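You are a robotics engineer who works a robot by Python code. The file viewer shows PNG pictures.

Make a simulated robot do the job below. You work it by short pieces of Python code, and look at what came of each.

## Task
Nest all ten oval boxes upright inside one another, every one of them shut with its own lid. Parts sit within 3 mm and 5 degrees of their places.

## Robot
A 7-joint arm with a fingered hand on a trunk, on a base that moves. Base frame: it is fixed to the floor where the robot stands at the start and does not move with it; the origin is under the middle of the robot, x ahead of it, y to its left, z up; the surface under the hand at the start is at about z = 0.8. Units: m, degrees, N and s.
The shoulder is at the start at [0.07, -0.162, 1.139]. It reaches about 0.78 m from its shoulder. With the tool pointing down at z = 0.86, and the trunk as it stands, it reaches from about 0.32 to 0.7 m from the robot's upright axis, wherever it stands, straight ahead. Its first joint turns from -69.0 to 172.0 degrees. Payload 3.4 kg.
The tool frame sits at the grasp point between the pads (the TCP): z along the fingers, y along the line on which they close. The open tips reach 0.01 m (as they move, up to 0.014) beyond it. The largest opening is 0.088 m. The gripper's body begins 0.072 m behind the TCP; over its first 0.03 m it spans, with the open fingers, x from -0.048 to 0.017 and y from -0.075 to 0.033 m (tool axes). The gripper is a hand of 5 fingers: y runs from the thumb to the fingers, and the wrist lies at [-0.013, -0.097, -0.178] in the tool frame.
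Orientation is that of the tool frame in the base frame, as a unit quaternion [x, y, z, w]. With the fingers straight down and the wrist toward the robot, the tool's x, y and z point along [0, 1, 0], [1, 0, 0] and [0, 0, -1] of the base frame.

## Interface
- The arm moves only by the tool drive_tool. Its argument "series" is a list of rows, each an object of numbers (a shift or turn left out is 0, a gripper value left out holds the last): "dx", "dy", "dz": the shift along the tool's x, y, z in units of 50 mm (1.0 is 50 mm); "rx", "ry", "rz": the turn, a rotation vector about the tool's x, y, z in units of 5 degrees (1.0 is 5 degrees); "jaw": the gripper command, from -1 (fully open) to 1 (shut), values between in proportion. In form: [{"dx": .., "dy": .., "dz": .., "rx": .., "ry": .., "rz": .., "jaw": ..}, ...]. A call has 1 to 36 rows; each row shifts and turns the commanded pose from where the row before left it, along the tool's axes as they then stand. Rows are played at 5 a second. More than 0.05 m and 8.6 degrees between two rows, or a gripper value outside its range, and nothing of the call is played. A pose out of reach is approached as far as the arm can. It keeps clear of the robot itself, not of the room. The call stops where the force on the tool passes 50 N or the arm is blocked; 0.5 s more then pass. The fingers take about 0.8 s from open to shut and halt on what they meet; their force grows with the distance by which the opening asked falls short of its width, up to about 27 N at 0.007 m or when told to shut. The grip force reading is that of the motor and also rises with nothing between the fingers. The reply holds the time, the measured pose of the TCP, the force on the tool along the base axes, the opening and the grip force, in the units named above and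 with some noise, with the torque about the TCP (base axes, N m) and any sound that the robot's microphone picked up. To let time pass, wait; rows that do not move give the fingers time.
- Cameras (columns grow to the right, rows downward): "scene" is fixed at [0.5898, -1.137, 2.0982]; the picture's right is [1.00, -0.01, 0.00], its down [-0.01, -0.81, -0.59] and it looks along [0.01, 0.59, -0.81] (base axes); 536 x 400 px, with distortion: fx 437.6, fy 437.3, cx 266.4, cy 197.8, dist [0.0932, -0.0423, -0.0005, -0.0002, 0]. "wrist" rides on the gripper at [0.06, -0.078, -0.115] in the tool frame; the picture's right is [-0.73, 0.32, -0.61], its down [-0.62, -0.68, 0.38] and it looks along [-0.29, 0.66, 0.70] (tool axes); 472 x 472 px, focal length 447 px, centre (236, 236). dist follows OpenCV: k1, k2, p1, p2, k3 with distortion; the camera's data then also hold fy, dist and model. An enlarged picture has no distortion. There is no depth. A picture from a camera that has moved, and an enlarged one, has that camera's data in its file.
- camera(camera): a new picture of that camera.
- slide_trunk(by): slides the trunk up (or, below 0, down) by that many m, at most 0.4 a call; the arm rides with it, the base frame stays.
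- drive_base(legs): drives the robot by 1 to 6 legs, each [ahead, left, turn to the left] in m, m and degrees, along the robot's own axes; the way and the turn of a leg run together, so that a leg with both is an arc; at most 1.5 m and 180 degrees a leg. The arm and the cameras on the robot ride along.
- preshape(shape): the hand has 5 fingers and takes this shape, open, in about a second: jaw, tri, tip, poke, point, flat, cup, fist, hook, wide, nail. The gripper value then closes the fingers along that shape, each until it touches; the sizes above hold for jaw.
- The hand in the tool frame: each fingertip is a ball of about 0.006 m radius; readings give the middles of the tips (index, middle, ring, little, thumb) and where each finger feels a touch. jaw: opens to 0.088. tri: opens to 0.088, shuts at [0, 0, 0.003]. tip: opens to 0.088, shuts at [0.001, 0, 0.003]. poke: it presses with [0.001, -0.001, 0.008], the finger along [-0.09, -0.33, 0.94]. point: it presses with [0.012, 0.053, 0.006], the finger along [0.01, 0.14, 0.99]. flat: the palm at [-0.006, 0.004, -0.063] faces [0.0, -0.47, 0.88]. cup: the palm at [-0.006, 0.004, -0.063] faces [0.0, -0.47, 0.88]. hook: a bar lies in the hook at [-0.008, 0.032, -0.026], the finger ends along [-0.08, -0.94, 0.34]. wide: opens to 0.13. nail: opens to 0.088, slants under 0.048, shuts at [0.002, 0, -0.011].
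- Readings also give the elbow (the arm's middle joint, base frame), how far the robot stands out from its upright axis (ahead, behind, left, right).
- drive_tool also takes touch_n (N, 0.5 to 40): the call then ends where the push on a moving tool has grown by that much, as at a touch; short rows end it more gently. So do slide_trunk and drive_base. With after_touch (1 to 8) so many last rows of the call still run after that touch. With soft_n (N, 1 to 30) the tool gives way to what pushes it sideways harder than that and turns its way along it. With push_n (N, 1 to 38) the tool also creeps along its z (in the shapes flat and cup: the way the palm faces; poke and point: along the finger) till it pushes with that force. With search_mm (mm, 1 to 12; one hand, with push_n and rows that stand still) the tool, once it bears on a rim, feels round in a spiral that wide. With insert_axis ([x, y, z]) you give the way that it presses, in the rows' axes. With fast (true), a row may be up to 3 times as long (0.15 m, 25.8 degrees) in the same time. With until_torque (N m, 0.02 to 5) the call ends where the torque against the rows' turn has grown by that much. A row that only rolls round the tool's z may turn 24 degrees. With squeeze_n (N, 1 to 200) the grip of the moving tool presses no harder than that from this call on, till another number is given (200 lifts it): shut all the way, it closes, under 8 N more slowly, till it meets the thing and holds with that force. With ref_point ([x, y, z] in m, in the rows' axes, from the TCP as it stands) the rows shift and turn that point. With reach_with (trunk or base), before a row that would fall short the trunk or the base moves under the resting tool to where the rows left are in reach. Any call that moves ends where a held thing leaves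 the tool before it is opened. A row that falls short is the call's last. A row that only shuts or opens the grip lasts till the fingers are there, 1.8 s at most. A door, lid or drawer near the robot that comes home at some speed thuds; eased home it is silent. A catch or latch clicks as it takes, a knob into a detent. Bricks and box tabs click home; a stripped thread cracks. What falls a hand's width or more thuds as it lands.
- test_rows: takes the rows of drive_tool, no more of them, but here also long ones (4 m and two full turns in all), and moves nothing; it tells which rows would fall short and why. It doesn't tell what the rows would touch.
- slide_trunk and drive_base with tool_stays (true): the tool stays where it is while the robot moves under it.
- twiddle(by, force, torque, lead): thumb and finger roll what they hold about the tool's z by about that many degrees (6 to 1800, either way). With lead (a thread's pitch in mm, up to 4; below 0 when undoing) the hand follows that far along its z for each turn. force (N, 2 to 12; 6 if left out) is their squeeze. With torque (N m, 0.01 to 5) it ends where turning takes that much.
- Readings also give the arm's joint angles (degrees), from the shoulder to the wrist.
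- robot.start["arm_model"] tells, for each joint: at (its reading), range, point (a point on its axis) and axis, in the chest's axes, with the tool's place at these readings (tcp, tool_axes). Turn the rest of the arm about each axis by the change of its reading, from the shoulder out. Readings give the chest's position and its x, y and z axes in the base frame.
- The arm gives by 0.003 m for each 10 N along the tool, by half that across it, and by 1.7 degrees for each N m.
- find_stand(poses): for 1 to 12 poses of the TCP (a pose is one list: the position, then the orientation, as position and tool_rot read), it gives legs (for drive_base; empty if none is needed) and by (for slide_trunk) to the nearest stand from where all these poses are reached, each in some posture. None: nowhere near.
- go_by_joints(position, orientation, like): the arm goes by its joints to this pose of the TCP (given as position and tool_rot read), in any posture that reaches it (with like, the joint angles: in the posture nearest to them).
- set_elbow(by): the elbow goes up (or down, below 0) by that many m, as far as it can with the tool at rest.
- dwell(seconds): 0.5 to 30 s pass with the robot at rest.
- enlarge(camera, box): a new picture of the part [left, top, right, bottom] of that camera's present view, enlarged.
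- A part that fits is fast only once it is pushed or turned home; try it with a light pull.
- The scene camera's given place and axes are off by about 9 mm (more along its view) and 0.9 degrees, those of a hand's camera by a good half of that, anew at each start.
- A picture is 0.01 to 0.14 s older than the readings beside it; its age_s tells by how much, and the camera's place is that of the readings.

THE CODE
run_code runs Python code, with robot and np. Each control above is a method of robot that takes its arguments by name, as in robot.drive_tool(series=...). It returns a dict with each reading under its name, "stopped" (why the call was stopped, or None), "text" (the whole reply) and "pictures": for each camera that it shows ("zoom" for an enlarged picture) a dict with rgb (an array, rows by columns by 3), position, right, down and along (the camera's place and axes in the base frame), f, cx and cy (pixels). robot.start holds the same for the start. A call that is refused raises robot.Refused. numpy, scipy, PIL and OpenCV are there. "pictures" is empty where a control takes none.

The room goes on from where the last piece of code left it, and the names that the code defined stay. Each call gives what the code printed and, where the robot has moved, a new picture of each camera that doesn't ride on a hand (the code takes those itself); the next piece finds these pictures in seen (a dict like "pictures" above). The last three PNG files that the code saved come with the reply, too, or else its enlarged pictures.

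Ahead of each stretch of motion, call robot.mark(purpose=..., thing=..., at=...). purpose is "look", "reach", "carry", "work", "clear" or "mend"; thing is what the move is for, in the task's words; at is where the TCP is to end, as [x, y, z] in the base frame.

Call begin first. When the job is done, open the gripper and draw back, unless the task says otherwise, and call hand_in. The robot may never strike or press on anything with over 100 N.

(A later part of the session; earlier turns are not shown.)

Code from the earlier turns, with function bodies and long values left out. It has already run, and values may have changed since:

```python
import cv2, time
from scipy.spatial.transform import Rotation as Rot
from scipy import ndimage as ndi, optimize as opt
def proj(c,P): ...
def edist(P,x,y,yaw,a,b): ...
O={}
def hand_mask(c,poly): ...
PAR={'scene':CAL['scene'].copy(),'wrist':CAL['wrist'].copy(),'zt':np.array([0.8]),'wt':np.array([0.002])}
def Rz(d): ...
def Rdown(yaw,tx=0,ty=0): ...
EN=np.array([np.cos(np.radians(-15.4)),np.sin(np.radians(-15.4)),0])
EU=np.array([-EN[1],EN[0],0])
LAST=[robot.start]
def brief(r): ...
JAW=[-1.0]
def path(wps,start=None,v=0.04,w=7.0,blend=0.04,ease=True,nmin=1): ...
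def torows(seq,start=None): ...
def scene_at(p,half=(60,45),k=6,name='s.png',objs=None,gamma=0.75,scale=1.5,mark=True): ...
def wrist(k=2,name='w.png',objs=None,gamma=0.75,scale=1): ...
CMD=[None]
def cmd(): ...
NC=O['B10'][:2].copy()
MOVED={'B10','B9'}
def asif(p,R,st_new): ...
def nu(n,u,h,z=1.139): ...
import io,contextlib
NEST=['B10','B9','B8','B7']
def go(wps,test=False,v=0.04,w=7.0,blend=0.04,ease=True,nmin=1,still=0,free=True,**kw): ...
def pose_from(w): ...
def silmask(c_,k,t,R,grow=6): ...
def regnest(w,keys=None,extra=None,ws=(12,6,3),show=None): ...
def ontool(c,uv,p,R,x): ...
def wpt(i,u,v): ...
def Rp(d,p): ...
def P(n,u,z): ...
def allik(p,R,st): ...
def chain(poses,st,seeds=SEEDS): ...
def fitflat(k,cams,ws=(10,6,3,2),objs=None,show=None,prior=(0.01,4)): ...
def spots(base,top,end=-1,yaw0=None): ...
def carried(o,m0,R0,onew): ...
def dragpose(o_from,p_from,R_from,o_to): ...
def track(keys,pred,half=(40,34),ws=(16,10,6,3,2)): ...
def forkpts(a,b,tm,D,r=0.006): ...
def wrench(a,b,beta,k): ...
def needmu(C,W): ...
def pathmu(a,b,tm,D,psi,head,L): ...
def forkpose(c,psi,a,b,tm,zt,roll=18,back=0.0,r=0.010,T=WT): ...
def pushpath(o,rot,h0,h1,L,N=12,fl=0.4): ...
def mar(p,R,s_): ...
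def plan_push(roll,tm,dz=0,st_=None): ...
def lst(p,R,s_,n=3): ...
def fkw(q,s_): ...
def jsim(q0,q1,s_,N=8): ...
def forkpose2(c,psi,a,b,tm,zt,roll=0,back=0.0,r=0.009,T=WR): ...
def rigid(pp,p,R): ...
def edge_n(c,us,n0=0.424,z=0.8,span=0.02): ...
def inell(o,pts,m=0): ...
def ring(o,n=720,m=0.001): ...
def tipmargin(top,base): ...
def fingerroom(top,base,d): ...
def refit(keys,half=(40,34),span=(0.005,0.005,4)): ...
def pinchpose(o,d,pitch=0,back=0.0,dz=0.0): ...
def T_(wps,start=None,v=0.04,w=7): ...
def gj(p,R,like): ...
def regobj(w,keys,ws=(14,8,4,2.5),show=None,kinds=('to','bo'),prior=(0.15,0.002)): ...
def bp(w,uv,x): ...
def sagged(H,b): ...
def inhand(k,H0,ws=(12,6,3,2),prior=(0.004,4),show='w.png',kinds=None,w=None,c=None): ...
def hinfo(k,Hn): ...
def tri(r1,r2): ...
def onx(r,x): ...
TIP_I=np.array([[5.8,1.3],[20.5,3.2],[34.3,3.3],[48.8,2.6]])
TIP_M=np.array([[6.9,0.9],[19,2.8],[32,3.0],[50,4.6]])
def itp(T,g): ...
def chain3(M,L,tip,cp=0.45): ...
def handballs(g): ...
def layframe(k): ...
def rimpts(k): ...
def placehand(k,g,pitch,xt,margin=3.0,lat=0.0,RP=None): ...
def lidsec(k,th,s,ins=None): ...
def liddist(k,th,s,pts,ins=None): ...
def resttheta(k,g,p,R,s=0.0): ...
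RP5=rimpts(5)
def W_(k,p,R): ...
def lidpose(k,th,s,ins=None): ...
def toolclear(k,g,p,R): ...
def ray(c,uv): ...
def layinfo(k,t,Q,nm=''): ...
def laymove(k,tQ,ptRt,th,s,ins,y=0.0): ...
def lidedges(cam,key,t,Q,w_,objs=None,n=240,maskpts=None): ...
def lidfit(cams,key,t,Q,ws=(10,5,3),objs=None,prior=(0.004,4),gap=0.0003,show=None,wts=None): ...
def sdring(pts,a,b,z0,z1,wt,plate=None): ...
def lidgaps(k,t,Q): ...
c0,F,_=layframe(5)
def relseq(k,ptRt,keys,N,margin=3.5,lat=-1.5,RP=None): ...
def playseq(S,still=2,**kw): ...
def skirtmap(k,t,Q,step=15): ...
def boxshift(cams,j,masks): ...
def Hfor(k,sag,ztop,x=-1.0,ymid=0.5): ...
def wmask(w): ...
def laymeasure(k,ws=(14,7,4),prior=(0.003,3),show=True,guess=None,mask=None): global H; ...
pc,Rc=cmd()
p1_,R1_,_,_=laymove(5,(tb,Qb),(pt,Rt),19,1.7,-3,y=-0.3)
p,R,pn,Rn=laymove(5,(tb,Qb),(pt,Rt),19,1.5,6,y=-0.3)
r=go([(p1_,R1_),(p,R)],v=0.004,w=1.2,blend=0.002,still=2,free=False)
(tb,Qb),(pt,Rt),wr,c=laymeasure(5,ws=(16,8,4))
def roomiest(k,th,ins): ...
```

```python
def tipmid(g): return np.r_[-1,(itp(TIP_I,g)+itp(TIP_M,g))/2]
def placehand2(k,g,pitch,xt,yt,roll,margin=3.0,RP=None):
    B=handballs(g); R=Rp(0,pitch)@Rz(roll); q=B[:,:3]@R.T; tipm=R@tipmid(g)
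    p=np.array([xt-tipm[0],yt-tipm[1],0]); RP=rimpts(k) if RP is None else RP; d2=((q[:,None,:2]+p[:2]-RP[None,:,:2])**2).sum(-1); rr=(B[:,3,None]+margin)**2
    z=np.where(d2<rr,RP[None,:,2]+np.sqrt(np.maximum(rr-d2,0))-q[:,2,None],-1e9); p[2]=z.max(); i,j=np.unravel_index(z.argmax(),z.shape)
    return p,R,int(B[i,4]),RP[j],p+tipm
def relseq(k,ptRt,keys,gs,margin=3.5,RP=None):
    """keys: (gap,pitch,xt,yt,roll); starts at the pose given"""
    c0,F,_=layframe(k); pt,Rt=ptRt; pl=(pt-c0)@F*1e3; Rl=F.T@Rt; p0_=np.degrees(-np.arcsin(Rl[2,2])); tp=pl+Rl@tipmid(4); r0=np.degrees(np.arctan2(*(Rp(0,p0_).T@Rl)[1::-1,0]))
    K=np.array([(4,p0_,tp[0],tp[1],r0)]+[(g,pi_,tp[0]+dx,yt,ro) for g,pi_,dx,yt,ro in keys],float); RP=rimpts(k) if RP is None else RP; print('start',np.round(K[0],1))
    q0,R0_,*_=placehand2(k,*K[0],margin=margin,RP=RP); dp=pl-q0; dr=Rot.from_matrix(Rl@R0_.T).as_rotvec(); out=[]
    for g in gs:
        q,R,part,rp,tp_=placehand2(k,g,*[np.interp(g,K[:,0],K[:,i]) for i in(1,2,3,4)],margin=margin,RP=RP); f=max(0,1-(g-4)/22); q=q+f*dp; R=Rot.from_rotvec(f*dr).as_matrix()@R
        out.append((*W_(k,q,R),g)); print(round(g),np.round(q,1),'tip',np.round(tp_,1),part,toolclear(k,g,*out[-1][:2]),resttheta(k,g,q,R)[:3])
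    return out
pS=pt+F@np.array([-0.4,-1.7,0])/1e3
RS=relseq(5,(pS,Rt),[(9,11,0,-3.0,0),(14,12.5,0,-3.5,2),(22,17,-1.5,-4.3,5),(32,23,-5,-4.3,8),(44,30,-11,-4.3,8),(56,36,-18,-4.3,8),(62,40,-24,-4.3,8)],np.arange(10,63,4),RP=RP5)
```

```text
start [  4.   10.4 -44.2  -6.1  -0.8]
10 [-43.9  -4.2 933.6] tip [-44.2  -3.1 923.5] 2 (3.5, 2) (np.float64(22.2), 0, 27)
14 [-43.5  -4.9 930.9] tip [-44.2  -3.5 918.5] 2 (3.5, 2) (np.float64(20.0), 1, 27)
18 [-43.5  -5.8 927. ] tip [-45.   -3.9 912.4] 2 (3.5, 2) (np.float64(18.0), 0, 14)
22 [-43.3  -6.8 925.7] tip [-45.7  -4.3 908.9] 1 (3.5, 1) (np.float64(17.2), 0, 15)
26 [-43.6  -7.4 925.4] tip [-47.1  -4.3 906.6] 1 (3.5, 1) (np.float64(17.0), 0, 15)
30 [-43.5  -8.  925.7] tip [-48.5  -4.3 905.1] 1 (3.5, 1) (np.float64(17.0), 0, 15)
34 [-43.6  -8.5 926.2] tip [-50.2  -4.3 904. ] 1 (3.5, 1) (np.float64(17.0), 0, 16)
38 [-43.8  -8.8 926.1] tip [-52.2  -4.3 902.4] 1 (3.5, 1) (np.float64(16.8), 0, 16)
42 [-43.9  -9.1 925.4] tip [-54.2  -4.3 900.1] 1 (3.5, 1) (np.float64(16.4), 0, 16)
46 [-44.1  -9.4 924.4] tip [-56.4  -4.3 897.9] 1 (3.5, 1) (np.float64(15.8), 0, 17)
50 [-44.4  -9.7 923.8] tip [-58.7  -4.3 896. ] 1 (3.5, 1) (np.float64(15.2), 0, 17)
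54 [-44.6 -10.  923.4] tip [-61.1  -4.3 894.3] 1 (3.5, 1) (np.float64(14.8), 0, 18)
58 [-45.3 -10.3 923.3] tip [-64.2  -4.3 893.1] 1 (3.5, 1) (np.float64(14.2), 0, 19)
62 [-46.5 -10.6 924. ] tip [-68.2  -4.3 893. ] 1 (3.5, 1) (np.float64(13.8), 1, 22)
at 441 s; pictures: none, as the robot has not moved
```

```python
buf=io.StringIO()
with contextlib.redirect_stdout(buf):
    RS=relseq(5,(pS,Rt),[(9,11,0,-5.0,0),(14,12.5,0,-4.4,2),(22,17,-1.5,-4.3,5),(32,23,-5,-4.3,8),(44,30,-11,-4.3,8),(56,36,-18,-4.3,8),(62,40,-24,-4.3,8)],np.arange(10,63,4),RP=RP5)
dcmd=cmd()[0]-pt
r=playseq([(pS,Rt,0.0),(pS,Rt,0.0)]+RS[:8])
def omask(w):
    m=hand_mask(w,[(520,330),(690,240),(944,240),(944,944),(760,944),(740,760),(600,830),(530,860),(480,700),(500,600),(560,510),(575,490),(560,400)]); p,R=pose_from(w); T=p+np.array(LAST[0]['fingertips'])@R.T; m=m.astype(np.uint8)
    for i,anchor in((0,(640,330)),(1,(640,420)),(4,(520,770))):
        u=proj(w,T[i])[0]; rad=int(w['f']*(0.009 if i==4 else 0.0075)/np.linalg.norm(T[i]-w['position'])); cv2.line(m,tuple(int(x) for x in u),anchor,1,2*rad+(36 if i==4 else 12))
    return m.astype(bool)
(tb,Qb),(pt,Rt),wr,c=laymeasure(5,guess=lidpose(5,16,0.6),ws=(30,16,8,4),prior=(0.004,5),mask=omask)
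```

```text
t 443.9 stop None p [0.5253, -0.1726, 0.9288] yaw -122.3 zaxis [ 0.233  0.864 -0.446] F [0.4, -0.2, 0.9] T [-0.01, 0.01, 0.01] gap 0.0392 ff 0.2
   q [36.0, 61.2, -52.7, 84.1, -85.1, 67.5, -61.1] base [0.0675, 0.091, 0.1] chest [0.0668, 0.0869, 1.2961] {'mean force': [-0.02, -0.06, -0.41], "joints allow a turn about the tool's z of": [30.0, -60.0]}
   tips [[0.0083, 0.028, 0.004], [-0.0081, 0.0239, 0.0031], [-0.0208, -0.0063, -0.0463], [-0.0303, -0.0067, -0.0526], [-0.0006, -0.0258, 0.0038]]
reg deg [0.02 0.05 0.16] mm [-0.2 -0.7 -1.6] inl 612 / 711
lidfit [('s', 'far', 50, 0.0, 0.3), ('s', 'in', 57, 0.2, 0.6), ('s', 'bo', 53, -0.1, 0.4), ('w', 'far', 79, 0.0, 0.2), ('w', 'in', 32, -0.2, 0.2), ('w', 'bo', 35, 0.1, 0.4)] gap [-0.2  0.1  0.1]
guess tilt 16.0 roll 0.0 yaw 0.0 | far corner s 0.6 y -0.0 over rim -15.6 | near bottom x -73.8 y -0.0 z 908.9
both tilt 16.2 roll 3.6 yaw 1.1 | far corner s 1.6 y 0.4 over rim -15.0 | near bottom x -72.7 y -2.4 z 909.9
in hand: apex top [ -4.4  10.8 -22.1] sag -10.1 yaw -2.2 roll -4.3
true-cmd [-0.8  0.  -1.4] hand clear (3.9, 1) [('B5', 0.6, [72.0, -8.0, 882.0]), ('B6', 0.1, [73.0, 26.0, 888.0])]
at 444 s; pictures: scene, s.png, w.png
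```

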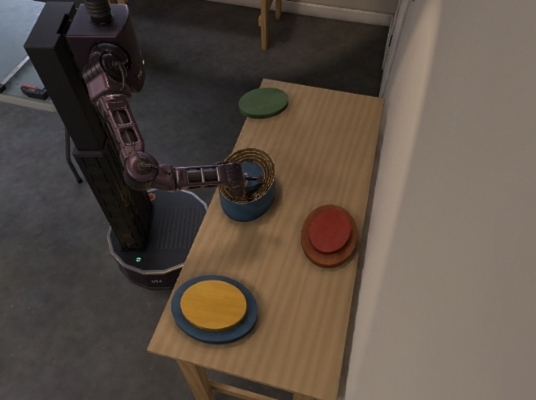

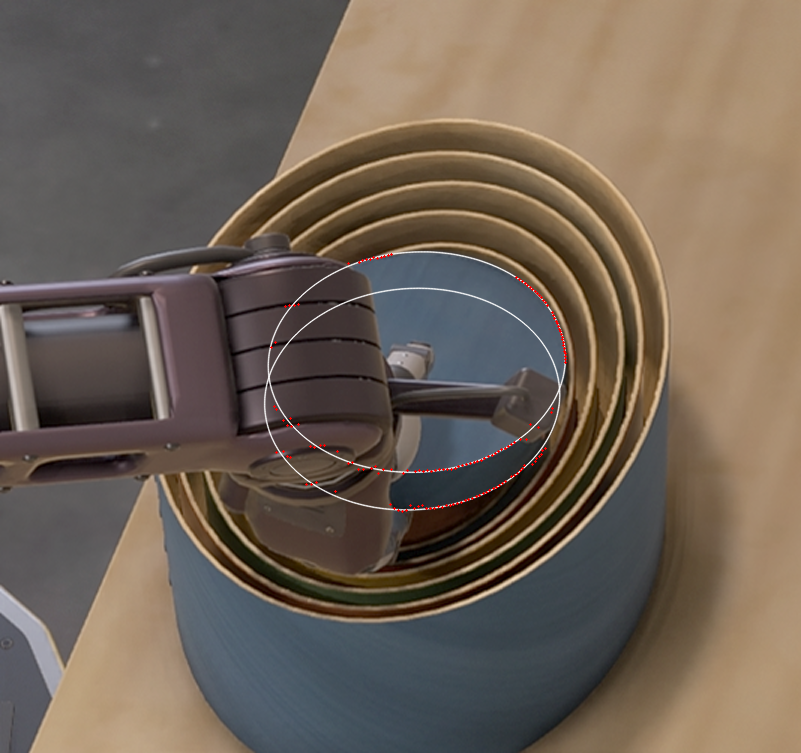

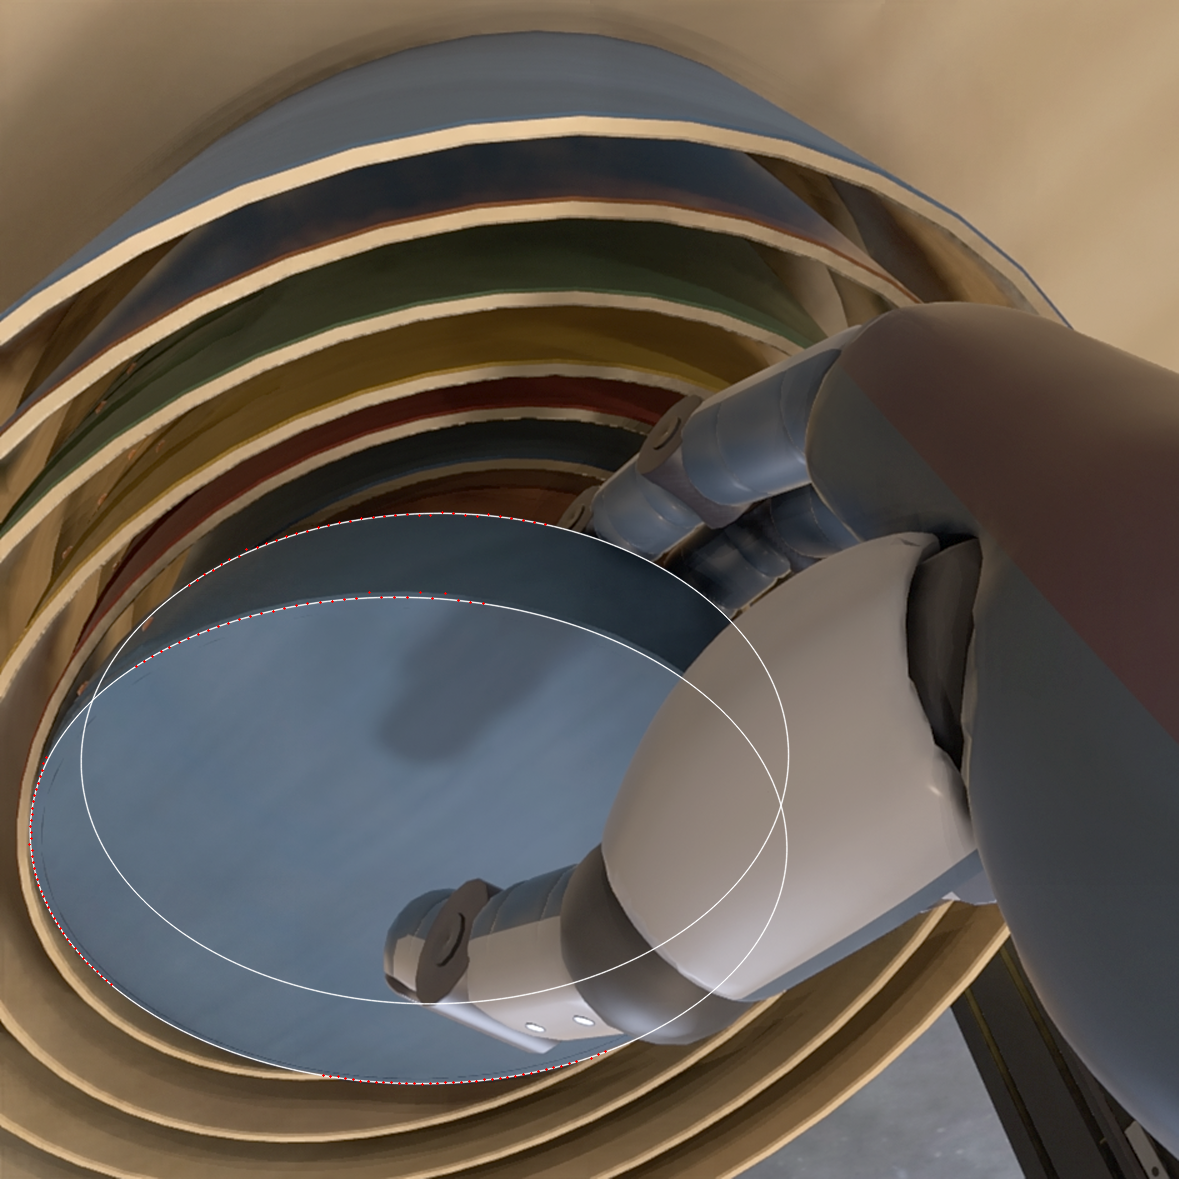

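```python
RS2=[(p+F[:,1]*0.0017*min(1,(i+1)/4),R,g) for i,(p,R,g) in enumerate(RS[8:])]
r=playseq(RS2)
(tb,Qb),(pt,Rt),wr,c=laymeasure(5,guess=lidpose(5,13.8,1.0),ws=(24,12,6,4),prior=(0.004,5),mask=omask)
```

```text
t 445.6 stop None p [0.5245, -0.175, 0.925] yaw -117.1 zaxis [ 0.198  0.742 -0.641] F [0.0, 0.5, 0.5] T [-0.01, 0.03, 0.03] gap 0.0657 ff 0.2
   q [43.7, 60.7, -60.7, 89.5, -97.4, 73.0, -47.3] base [0.0675, 0.091, 0.1] chest [0.0668, 0.0869, 1.2958] {'mean force': [0.12, -0.37, 0.05], 'touch': [None, [-0.0074, 0.0533, -0.0165], None, None, None], "joints allow a turn about the tool's z of": [50.0, -170.0]}
   tips [[0.0072, 0.0375, 0.0038], [-0.0066, 0.0368, 0.0034], [-0.0208, -0.0063, -0.0463], [-0.0303, -0.0067, -0.0526], [0.0003, -0.0383, 0.0034]]
reg deg [0.05 0.08 0.15] mm [-1.8 -0.3 -1.5] inl 381 / 429
lidfit [('s', 'far', 28, 0.8, 1.3), ('s', 'in', 65, 0.1, 0.3), ('s', 'bo', 54, -0.0, 0.4), ('w', 'far', 20, -0.0, 0.2), ('w', 'in', 40, -0.4, 0.4), ('w', 'bo', 37, 0.4, 0.6)] gap [-0.2  0.1  0. ]
guess tilt 13.8 roll 0.0 yaw -0.0 | far corner s 1.0 y 0.0 over rim -15.5 | near bottom x -75.0 y -0.0 z 903.3
both tilt 13.5 roll 1.4 yaw 0.8 | far corner s 2.6 y 0.4 over rim -16.1 | near bottom x -73.5 y -1.7 z 901.9
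in hand: apex top [ -4.8  18.9 -14.1] sag -26.0 yaw -4.7 roll -5.7
true-cmd [-0.9 -0.8 -1.4] hand clear (2.6, 1) [('B5', -0.3, [73.0, -4.0, 882.0]), ('B6', -0.3, [70.0, 30.0, 887.0])]
at 446 s; pictures: scene, s.png, w.png
```

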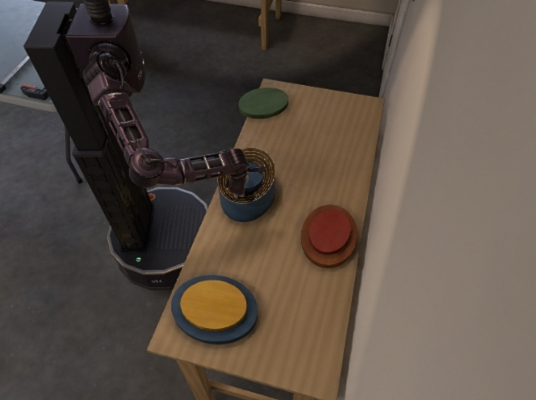

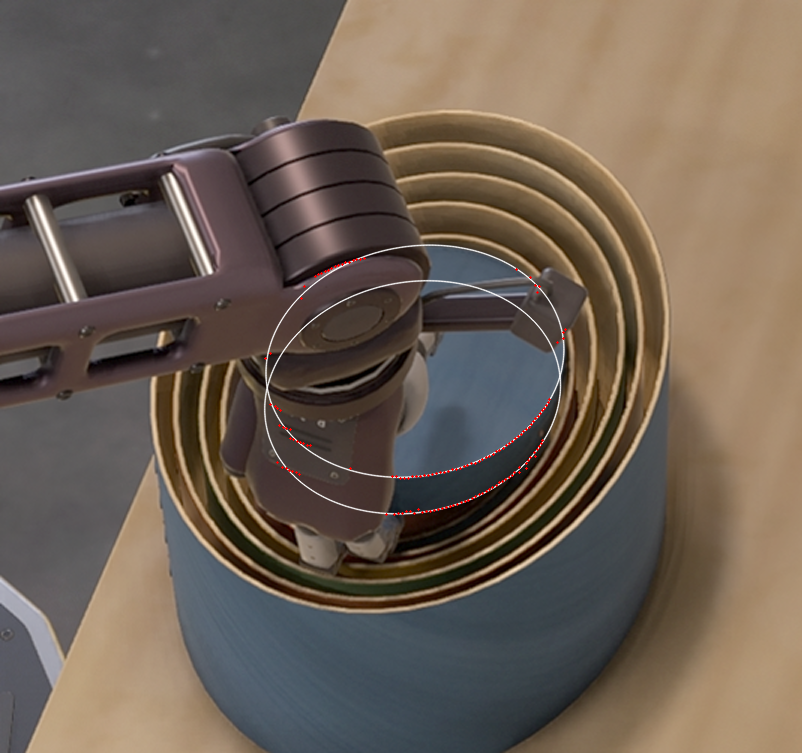

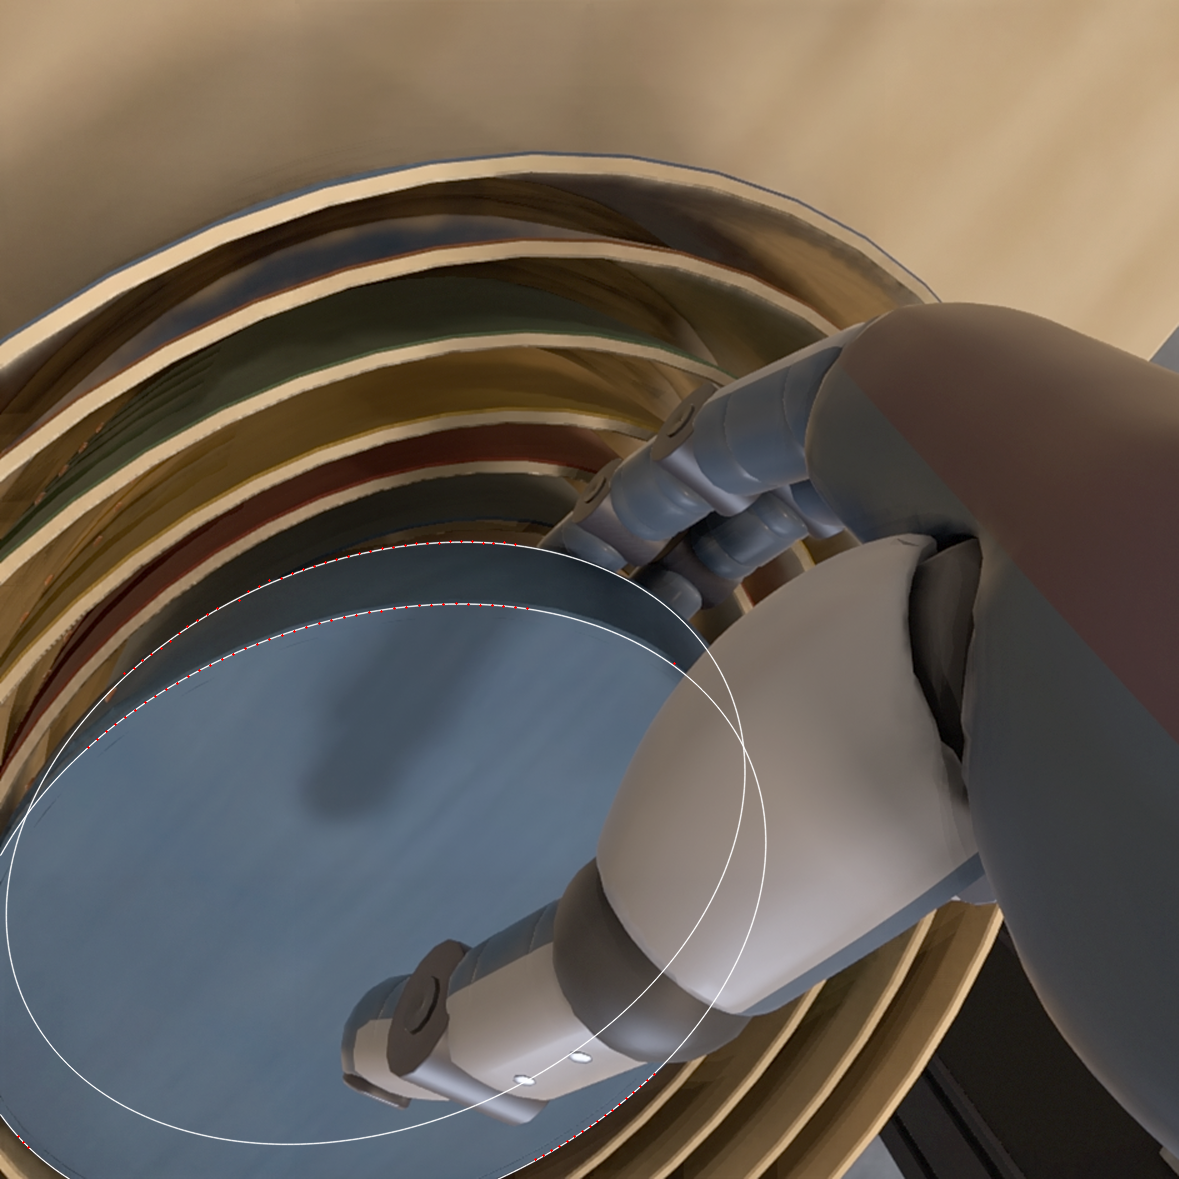

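```python
print('touch at',np.round((pt+Rt@np.array([-0.0074,0.0533,-0.0165])-c0)@F*1e3,1))
pc,Rc=cmd(); d_=F@np.array([-np.cos(np.radians(41)),0,np.sin(np.radians(41))]); up=np.array([0,0,1.])
robot.mark(purpose='clear',thing='lid 5',at=[float(x) for x in pc+0.075*d_+0.02*up])
seq=[(pc+0.038*d_,Rc,JAW[0]),(pc+0.066*d_+0.01*up,Rc,JAW[0]),(pc+0.075*d_+0.02*up,Rc,JAW[0])]
r=robot.drive_tool(series=torows(seq,cmd())+[dict(dx=0.0)]*2); brief(r); CMD[0]=seq[-1][:2]; print(r['text'][-300:])
w=wrist(name=None); w['mask']=omask(w); wr=regnest(w,keys=[j for j in NEST if j[0]=='B' and j!='B5'],extra=silmask(w,'L5',*lidpose(5,3,2.4),grow=14))
c=scene_at(np.r_[NC,0.89],half=(42,42),name=None)
tb,Qb=lidfit([c,wr],'L5',*lidpose(5,3,2.8),ws=(30,16,8,4),prior=(0.004,5),objs={j:O[j] for j in NEST if j not in('B5','L4')},show=['s.png','w.png']); layinfo(5,tb,Qb)
```

```text
touch at [-92.8   5.  895.2]
t 446.7 stop None p [0.5098, -0.2297, 0.9941] yaw -117.1 zaxis [ 0.2    0.743 -0.639] F [-0.1, 0.0, 0.5] T [-0.01, -0.02, 0.02] gap 0.0651 ff 0.0
   q [55.1, 72.3, -67.6, 92.8, -86.8, 76.1, -52.7] base [0.0675, 0.091, 0.2] chest [0.0668, 0.088, 1.2962] {'mean force': [-0.21, 0.12, 0.03], "joints allow a turn about the tool's z of": [40.0, -70.0]}
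ow a turn about the tool's z of: [40.0, -70.0]
trunk travel left (down, up): [-0.783, 0.157]
robot x, y, heading: [0.0675, 0.091, 0.2]
stands out: [0.521, 0.261, 0.261, 0.514]
chest position: [0.0668, 0.088, 1.2962]
chest axes: [[1.0, 0.0009, -0.0004], [-0.0009, 1.0, 0.0024], [0.0004, -0.0024, 1.0]]
reg deg [0.02 0.07 0.08] mm [-0.2 -0.4 -0.2] inl 453 / 458
lidfit [('s', 'far', 41, 0.0, 0.3), ('s', 'in', 7, 1.9, 2.8), ('w', 'far', 53, -0.0, 0.2), ('w', 'in', 36, 0.1, 0.6)] gap [ 0.  -0.1 -0.1]
 tilt -0.1 roll -0.5 yaw 0.3 | far corner s 2.8 y 0.6 over rim -14.6 | near bottom x -77.5 y -0.2 z 867.3
at 447 s; pictures: scene, s.png, w.png
```

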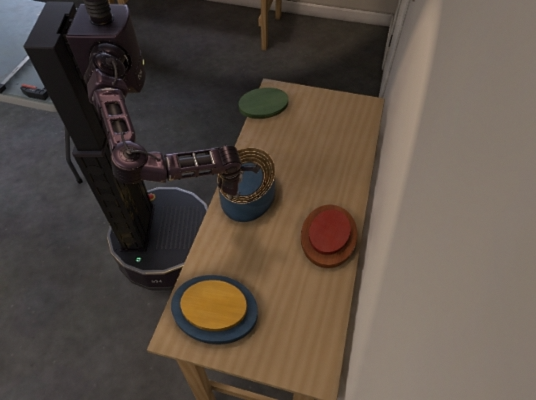

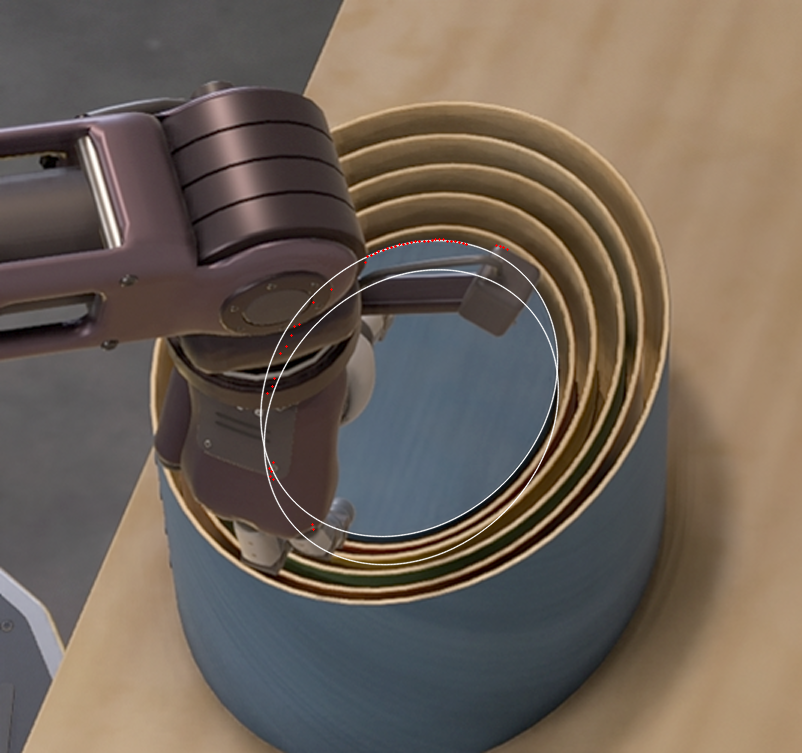

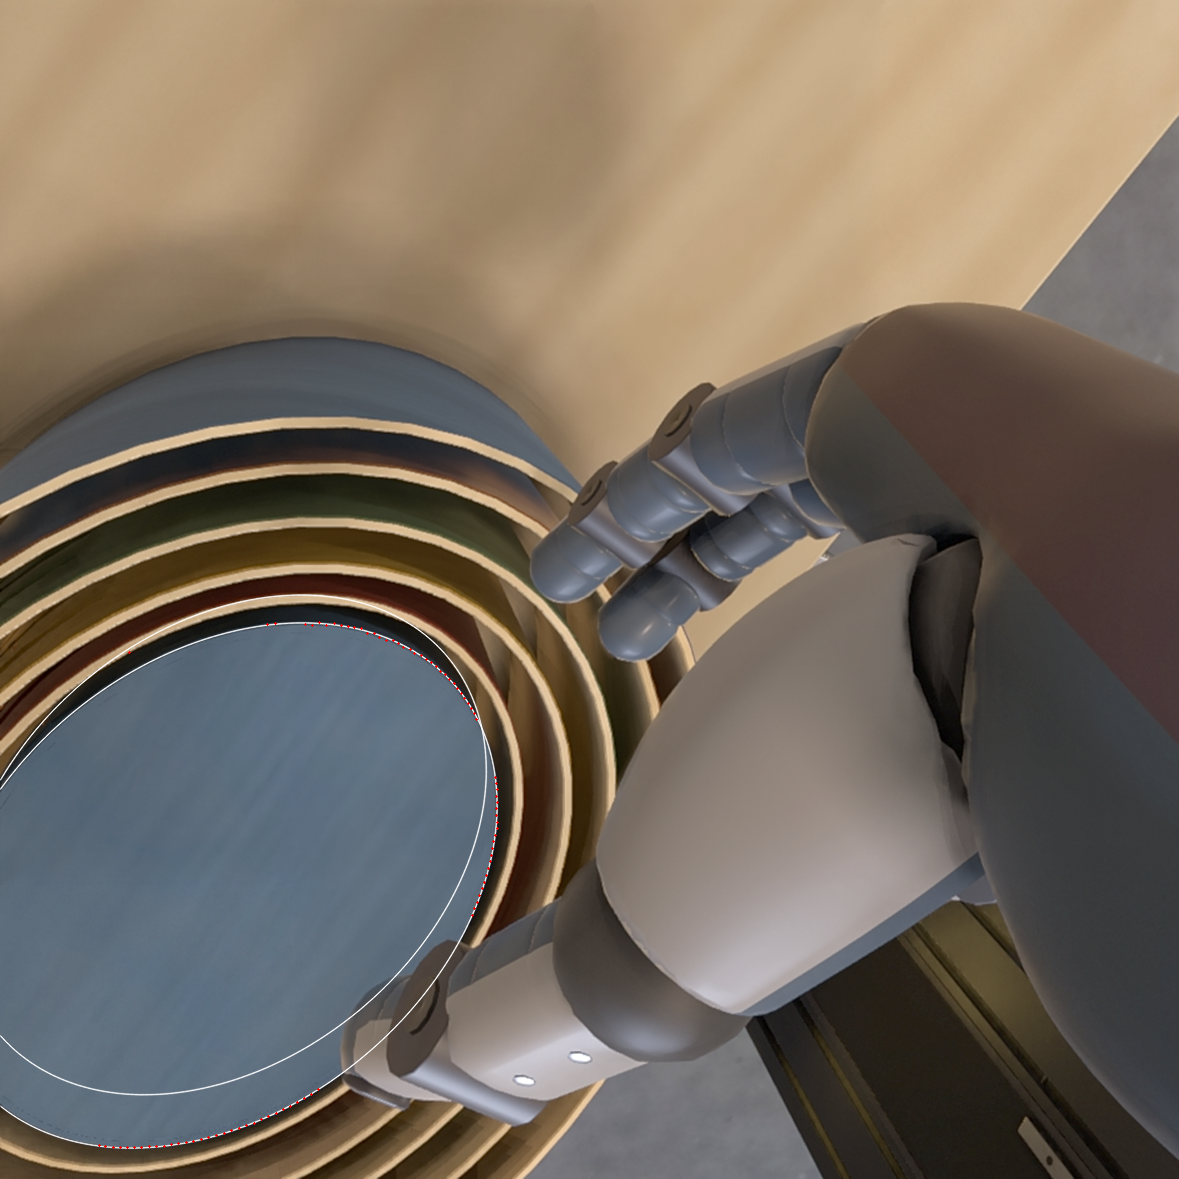

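```python
def seated(k,t,Q):
    b=O['B%d'%k]; h=PAR['sL%d'%k][2]; y=np.degrees(np.arctan2(Q[1,0],Q[0,0])); O['L%d'%k]=np.r_[t[:2],b[2]+(y-b[2]+90)%180-90,PAR['sL%d'%k][:2],b[6]+0.0034-h,b[6]+0.0034]; MOVED.add('L%d'%k)
    NEST[:]=[j for j in NEST if j not in('L%d'%(k-1),'B%d'%k)]+['L%d'%k]; print(NEST)
seated(5,tb,Qb)
cA=refit(['L7','L10'],half=(52,40),span=None); import shutil; shutil.copy('s.png','sa.png')
cB=refit(['L6','L9'],half=(42,40),span=None)
cE=scene_at(P(0.43,-0.4,0.8),half=(50,60),name=None); print(np.round(edge_n(cE,[-0.15,-0.2,-0.25,-0.3,-0.35,-0.55,-0.58]),4))
def edge_u(c,ns,u0,z=0.8,span=0.03):
    img=c['rgb'].astype(float).sum(2); out=[]
    for n in ns:
        us=np.linspace(u0-span,u0+span,161); px=proj(c,np.array([P(n,u,z) for u in us])); v=ndi.map_coordinates(img,[px[:,1],px[:,0]],order=1); g=np.abs(np.gradient(np.convolve(v,np.ones(5)/5,'same')))[4:-4]; out.append(us[4:-4][np.argmax(g)])
    return np.round(out,4)
print(edge_u(scene_at(P(0.55,-0.6,0.8),half=(50,30),name=None),[0.45,0.5,0.55,0.6],-0.61))
```

```text
['B10', 'B9', 'B8', 'B7', 'B6', 'L5']
== L7 n 0.5755 u -0.4481 yaw 169.3; off plan -0.0 0.1 mm 0.2 deg
== L10 n 0.5757 u -0.4483 yaw 164.4; off plan 0.1 -0.0 mm 0.1 deg
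== L6 n 0.8700 u -0.0938 yaw 65.9; off plan 0.1 -0.2 mm 0.1 deg
== L9 n 0.8700 u -0.0937 yaw 74.5; off plan 0.0 -0.2 mm -0.1 deg
[0.405  0.423  0.4232 0.4232 0.4235 0.424  0.424 ]
[-0.6145 -0.6145 -0.6141 -0.6141]
at 447 s; pictures: sa.png, s.png
```

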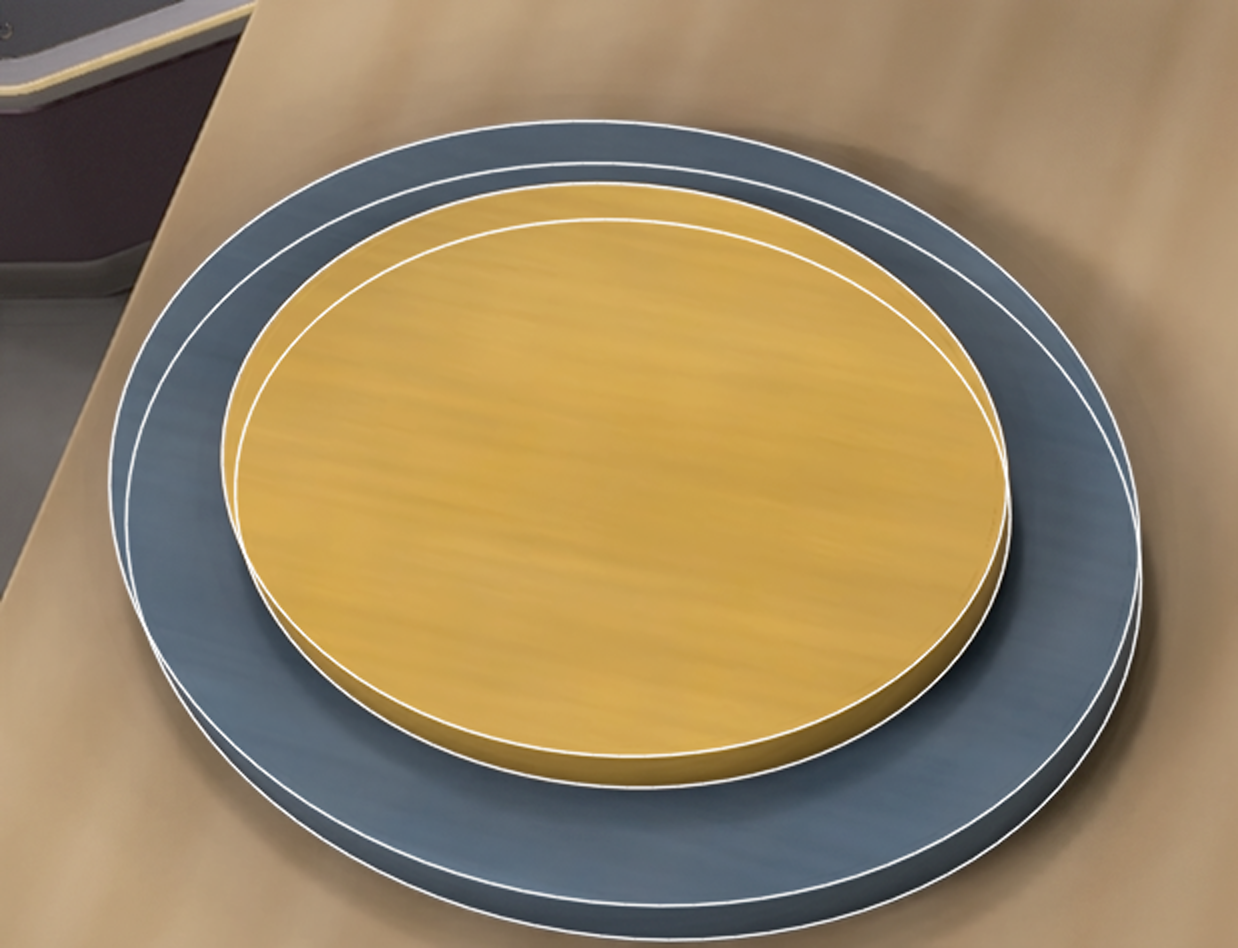

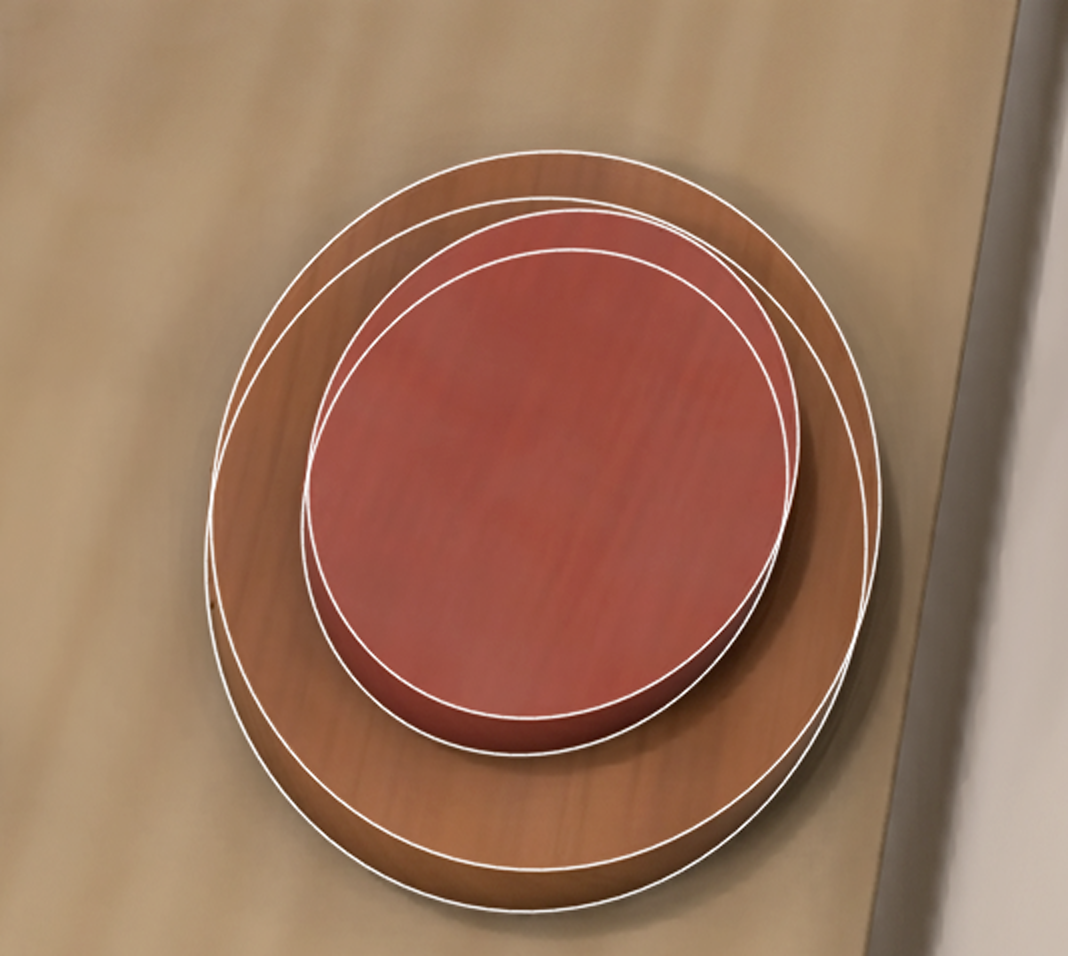

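```python
NE=0.4235
W110=np.array([[0,-61,-5],[-23,61,-5]])/1000.
def yawof(R): return np.degrees(np.arctan2(R[1,1],R[0,1]))
def Aposes():
    o=O['L10']; psi=o[2]-180; a,b=o[3:5]; d=P(0.515,-0.497,0)-np.r_[o[:2],0]
    pa,Ra=forkpose2(o,psi,a,b,25,0.816,back=0.012); pb,_=forkpose2(o,psi,a,b,25,0.816)
    o7=O['L7'].copy(); o7[:2]+=d[:2]; ps7=o7[2]-180; qa,Sa=forkpose2(o7,ps7,*o7[3:5],8,0.8385,back=0.010,r=0.0075,T=W110); qb,_=forkpose2(o7,ps7,*o7[3:5],8,0.8385,r=0.0075,T=W110)
    return [(pa+[0,0,0.06],Ra),(pa,Ra),(pb+d,Ra),(pb+d+[0,0,0.05],Ra),(qa+[0,0,0.025],Sa),(qa,Sa),(qb+0.072*Rz(ps7+180)[:,0],Sa)]
AP=Aposes(); print([(np.round([p@EN,p@EU,p[2]],3).tolist(),round(yawof(R))) for p,R in AP])
o=O['L9']; a9,b9=o[3:5]
def bpath(N=16):
    pos=o[:2].copy(); out=[(pos,o[2])]; L=0.445
    for i in range(N):
        s=(i+.5)/N; h=np.radians(164+70*max(0,1-s/0.68)**1.05); pos=pos+L/N*np.array([np.cos(h),np.sin(h)]); s=(i+1)/N; out.append((pos,o[2]-84*(1-max(0,1-s/0.85)**1.3)))
    return out
bp_=bpath(); print([(round(float(c_@EN[:2]),3),round(float(c_@EU[:2]),3),round(y)) for c_,y in bp_])
BP=[forkpose2(c_,y,a9,b9,-3,0.816) for c_,y in bp_]; Ba=forkpose2(o,o[2],a9,b9,-3,0.816,back=0.012)
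for p,R in [Ba]+BP[::2]:
    cam=p+R@[0.06,-0.078,-0.115]; ix=p+R@[0.005,0.078,-0.012]
    print(np.round([p@EN,p@EU],3),round(yawof(R)),'camera off nest %.3f z %.3f'%(edist(cam[None],*O['B10'][:5])[0],cam[2]),'thumb off nest %.3f'%edist((p+R@[0,-0.078,0])[None],*O['B10'][:5])[0],'index n %.3f'%(ix@EN))
for (c_,y) in bp_[8::2]:
    for yy in (y,y+30):
        oo=np.r_[c_,yy,a9,b9]; q=np.c_[ring(oo,m=0),np.zeros(720)]; print('  lid off nest %.3f off A %.3f'%(edist(q,*O['B10'][:5]).min(),edist(q,*P(0.515,-0.497,0)[:2],*O['L10'][2:5]).min()),end='')
    print()
```

```text
[([0.698, -0.397, 0.863], -66), ([0.698, -0.397, 0.803], -66), ([0.627, -0.452, 0.803], -66), ([0.627, -0.452, 0.853], -66), ([0.607, -0.475, 0.858], -80), ([0.607, -0.475, 0.834], -80), ([0.525, -0.484, 0.834], -80)]
[(0.87, -0.094, 74), (0.859, -0.119, 67), (0.845, -0.143, 59), (0.828, -0.165, 51), (0.808, -0.185, 44), (0.787, -0.203, 37), (0.763, -0.218, 30), (0.739, -0.23, 23), (0.712, -0.24, 17), (0.685, -0.246, 11), (0.658, -0.25, 5), (0.63, -0.25, 0), (0.602, -0.25, -4), (0.574, -0.25, -8), (0.547, -0.25, -10), (0.519, -0.249, -10), (0.491, -0.249, -10)]
[0.873 0.025] -10 camera off nest 0.153 z 0.918 thumb off nest 0.153 index n 0.951
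[0.873 0.013] -10 camera off nest 0.150 z 0.918 thumb off nest 0.152 index n 0.950
[ 0.876 -0.041] -26 camera off nest 0.168 z 0.918 thumb off nest 0.159 index n 0.953
[ 0.865 -0.095] -41 camera off nest 0.178 z 0.918 thumb off nest 0.159 index n 0.937
[ 0.84  -0.144] -55 camera off nest 0.180 z 0.918 thumb off nest 0.154 index n 0.903
[ 0.803 -0.185] -68 camera off nest 0.174 z 0.918 thumb off nest 0.143 index n 0.855
[ 0.758 -0.214] -79 camera off nest 0.161 z 0.918 thumb off nest 0.126 index n 0.797
[ 0.707 -0.232] -89 camera off nest 0.140 z 0.918 thumb off nest 0.104 index n 0.734
[ 0.653 -0.241] -94 camera off nest 0.110 z 0.918 thumb off nest 0.079 index n 0.673
[ 0.597 -0.24 ] -94 camera off nest 0.071 z 0.918 thumb off nest 0.054 index n 0.617
  lid off nest 0.088 off A 0.090  lid off nest 0.085 off A 0.085
  lid off nest 0.068 off A 0.065  lid off nest 0.064 off A 0.052
  lid off nest 0.048 off A 0.054  lid off nest 0.043 off A 0.040
  lid off nest 0.040 off A 0.049  lid off nest 0.031 off A 0.038
  lid off nest 0.043 off A 0.050  lid off nest 0.030 off A 0.043
at 447 s; pictures: none, as the robot has not moved
```

```python
o6=O['L6'].copy(); o6[:2]=P(0.492,-0.247,0)[:2]; o6[2]=0
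qa,Sa=forkpose2(o6,0,*o6[3:5],0,0.8375,back=0.010,r=0.0075,T=W110); L6P=[(qa+[0,0,0.025],Sa),(qa,Sa),(qa-0.09*Rz(0)[:,0],Sa)]
Btr=[(AP[-1][0]+[0,0,0.06],AP[-1][1]),(P(0.8,-0.15,0.9),Rdown(-30)),(Ba[0]+[0,0,0.06],Ba[1]),Ba]
pc,Rc=cmd()
def TW(pre,wps,S_,dz=0):
    al=list(pre)+[(lambda q:(q[0]-[0,0,dz],q[1]))(asif(p,R,S_)) for p,R in wps]
    start=cmd(); seq=path(al,start=start,v=0.14,w=24,blend=0.0,ease=False) if False else None
    rows=[]; cur=start
    for p,R in al:
        rows+=torows([(p,R,JAW[0])],cur); cur=(p,R)
    return robot.test_rows(series=rows[:36])['text'].split('\nfingertips')[0][:200]
allp=AP+Btr+BP[::2]+[(BP[-1][0]+[0,0,0.05],BP[-1][1])]+L6P
print(len(allp))
for s_ in [(0.15,-0.06,30),(0.15,-0.1,45),(0.12,-0.1,30),(0.15,-0.15,45),(0.15,-0.05,15),(0.17,-0.15,60),(0.1,-0.05,45)]:
    for cz in (1.296,1.2):
        print(s_,cz,TW([],allp,nu(*s_,cz),cz-1.296))
```

```text
24
(0.15, -0.06, 30) 1.296 would fall short: row 3, 7 (row 3: joint 5 at its end (1 is at the shoulder); short by 0.051 m and 0.0 degrees; another posture of the arm reaches the last pose; with reach_with the robot looks for a 
(0.15, -0.06, 30) 1.2 would fall short: row 21, 22, 23, 24 (row 21: joint 3, 6 at its end (1 is at the shoulder); short by 0.051 m and 0.0 degrees; the last pose is in reach with the trunk moved by 0.05 m; with reach_with 
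(0.15, -0.1, 45) 1.296 would fall short: row 2, 3, 4, 5, 6, 7, 8, 9 (row 2: joint 3, 5 at its end (1 is at the shoulder); short by 0.031 m and 1.0 degrees; another posture of the arm reaches the last pose; with reach_with t
(0.15, -0.1, 45) 1.2 would fall short: row 24 (row 24: joint 4, 6 at its end (1 is at the shoulder); short by 0.032 m and 0.0 degrees; the last pose is in reach with the trunk moved by 0.05 m; with reach_with the robot lo
(0.12, -0.1, 30) 1.296 would fall short: row 3, 7, 10, 11, 12, 13, 14, 15 (row 3: joint 5 at its end (1 is at the shoulder); short by 0.006 m and 0.0 degrees; another posture of the arm reaches the last pose; with reach_wit
(0.12, -0.1, 30) 1.2 would fall short: row 21, 22, 23, 24 (row 21: joint 3, 6 at its end (1 is at the shoulder); short by 0.044 m and 0.0 degrees; another posture of the arm reaches the last pose; with reach_with the robo
(0.15, -0.15, 45) 1.296 would fall short: row 3, 4, 5, 6, 7, 8, 9, 11 (row 3: joint 5 at its end (1 is at the shoulder); short by 0.062 m and 0.0 degrees; another posture of the arm reaches the last pose; with reach_with the
(0.15, -0.15, 45) 1.2 would fall short: row 24 (row 24: joint 1, 4, 6 at its end (1 is at the shoulder); short by 0.051 m and 0.0 degrees; the last pose is in reach with the trunk moved by 0.05 m; with reach_with the robot
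(0.15, -0.05, 15) 1.296 would fall short: row 7, 11, 12, 13, 14, 24 (row 7: joint 5 at its end (1 is at the shoulder); short by 0.021 m and 0.0 degrees; the last pose is in reach with the trunk moved by 0.05 m; with reach_wi
(0.15, -0.05, 15) 1.2 would fall short: row 21, 22, 23, 24 (row 21: joint 3, 6 at its end (1 is at the shoulder); short by 0.039 m and 0.0 degrees; the last pose is in reach with the trunk moved by 0.15 m; with reach_with 
(0.17, -0.15, 60) 1.296 would fall short: row 2, 3, 4, 5, 6, 7, 8, 9 (row 2: joint 2, 3 at its end (1 is at the shoulder); short by 0.021 m and 0.0 degrees; another posture of the arm reaches the last pose; with reach_with t
(0.17, -0.15, 60) 1.2 would fall short: row 3, 6, 7, 8, 9, 24 (row 3: joint 2, 3 at its end (1 is at the shoulder); short by 0.023 m and 0.0 degrees; the last pose is in reach with the trunk moved by 0.05 m; with reach_wit
(0.1, -0.05, 45) 1.296 would fall short: row 7, 11, 12, 13, 14, 15 (row 7: joint 2, 3 at its end (1 is at the shoulder); short by 0.01 m and 0.0 degrees; another posture of the arm reaches the last pose; with reach_with the
(0.1, -0.05, 45) 1.2 every row is in reach
at 447 s; pictures: scene
```

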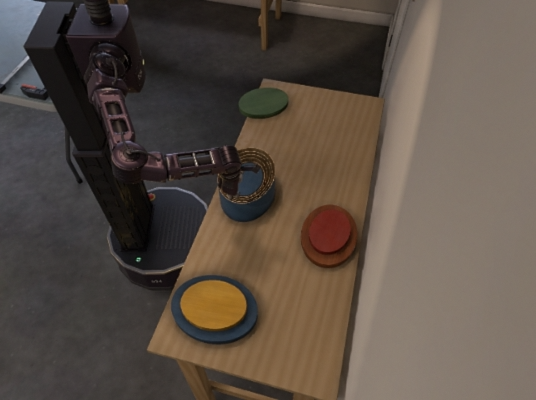

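```python
for s_,cz in [((0.1,-0.05,30),1.2),((0.1,-0.05,30),1.24),((0.1,0.0,30),1.2),((0.1,0.0,20),1.18),((0.1,0.05,15),1.16),((0.08,-0.05,35),1.18),((0.1,-0.02,38),1.22)]:
    print(s_,cz,TW([],allp,nu(*s_,cz),cz-1.296))
```

```text
(0.1, -0.05, 30) 1.2 every row is in reach
(0.1, -0.05, 30) 1.24 would fall short: row 11, 12, 13, 14, 24 (row 11: the arm is stretched; short by 0.03 m and 0.0 degrees; another posture of the arm reaches the last pose; with reach_with the robot looks for a place f
(0.1, 0.0, 30) 1.2 every row is in reach
(0.1, 0.0, 20) 1.18 would fall short: row 21, 22, 23, 24 (row 21: joint 3, 6 at its end (1 is at the shoulder); short by 0.043 m and 0.0 degrees; another posture of the arm reaches the last pose; with reach_with the robo
(0.1, 0.05, 15) 1.16 would fall short: row 21, 22, 23, 24 (row 21: joint 3, 6 at its end (1 is at the shoulder); short by 0.049 m and 0.0 degrees; another posture of the arm reaches the last pose; with reach_with the robo
(0.08, -0.05, 35) 1.18 would fall short: row 14, 15, 16, 17, 18, 19, 20, 21, 22, 23, 24 (row 14: joint 4 at its end (1 is at the shoulder); short by 0.055 m and 14.0 degrees; another posture of the arm reaches the last pose
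(0.1, -0.02, 38) 1.22 every row is in reach
at 447 s; pictures: scene
```

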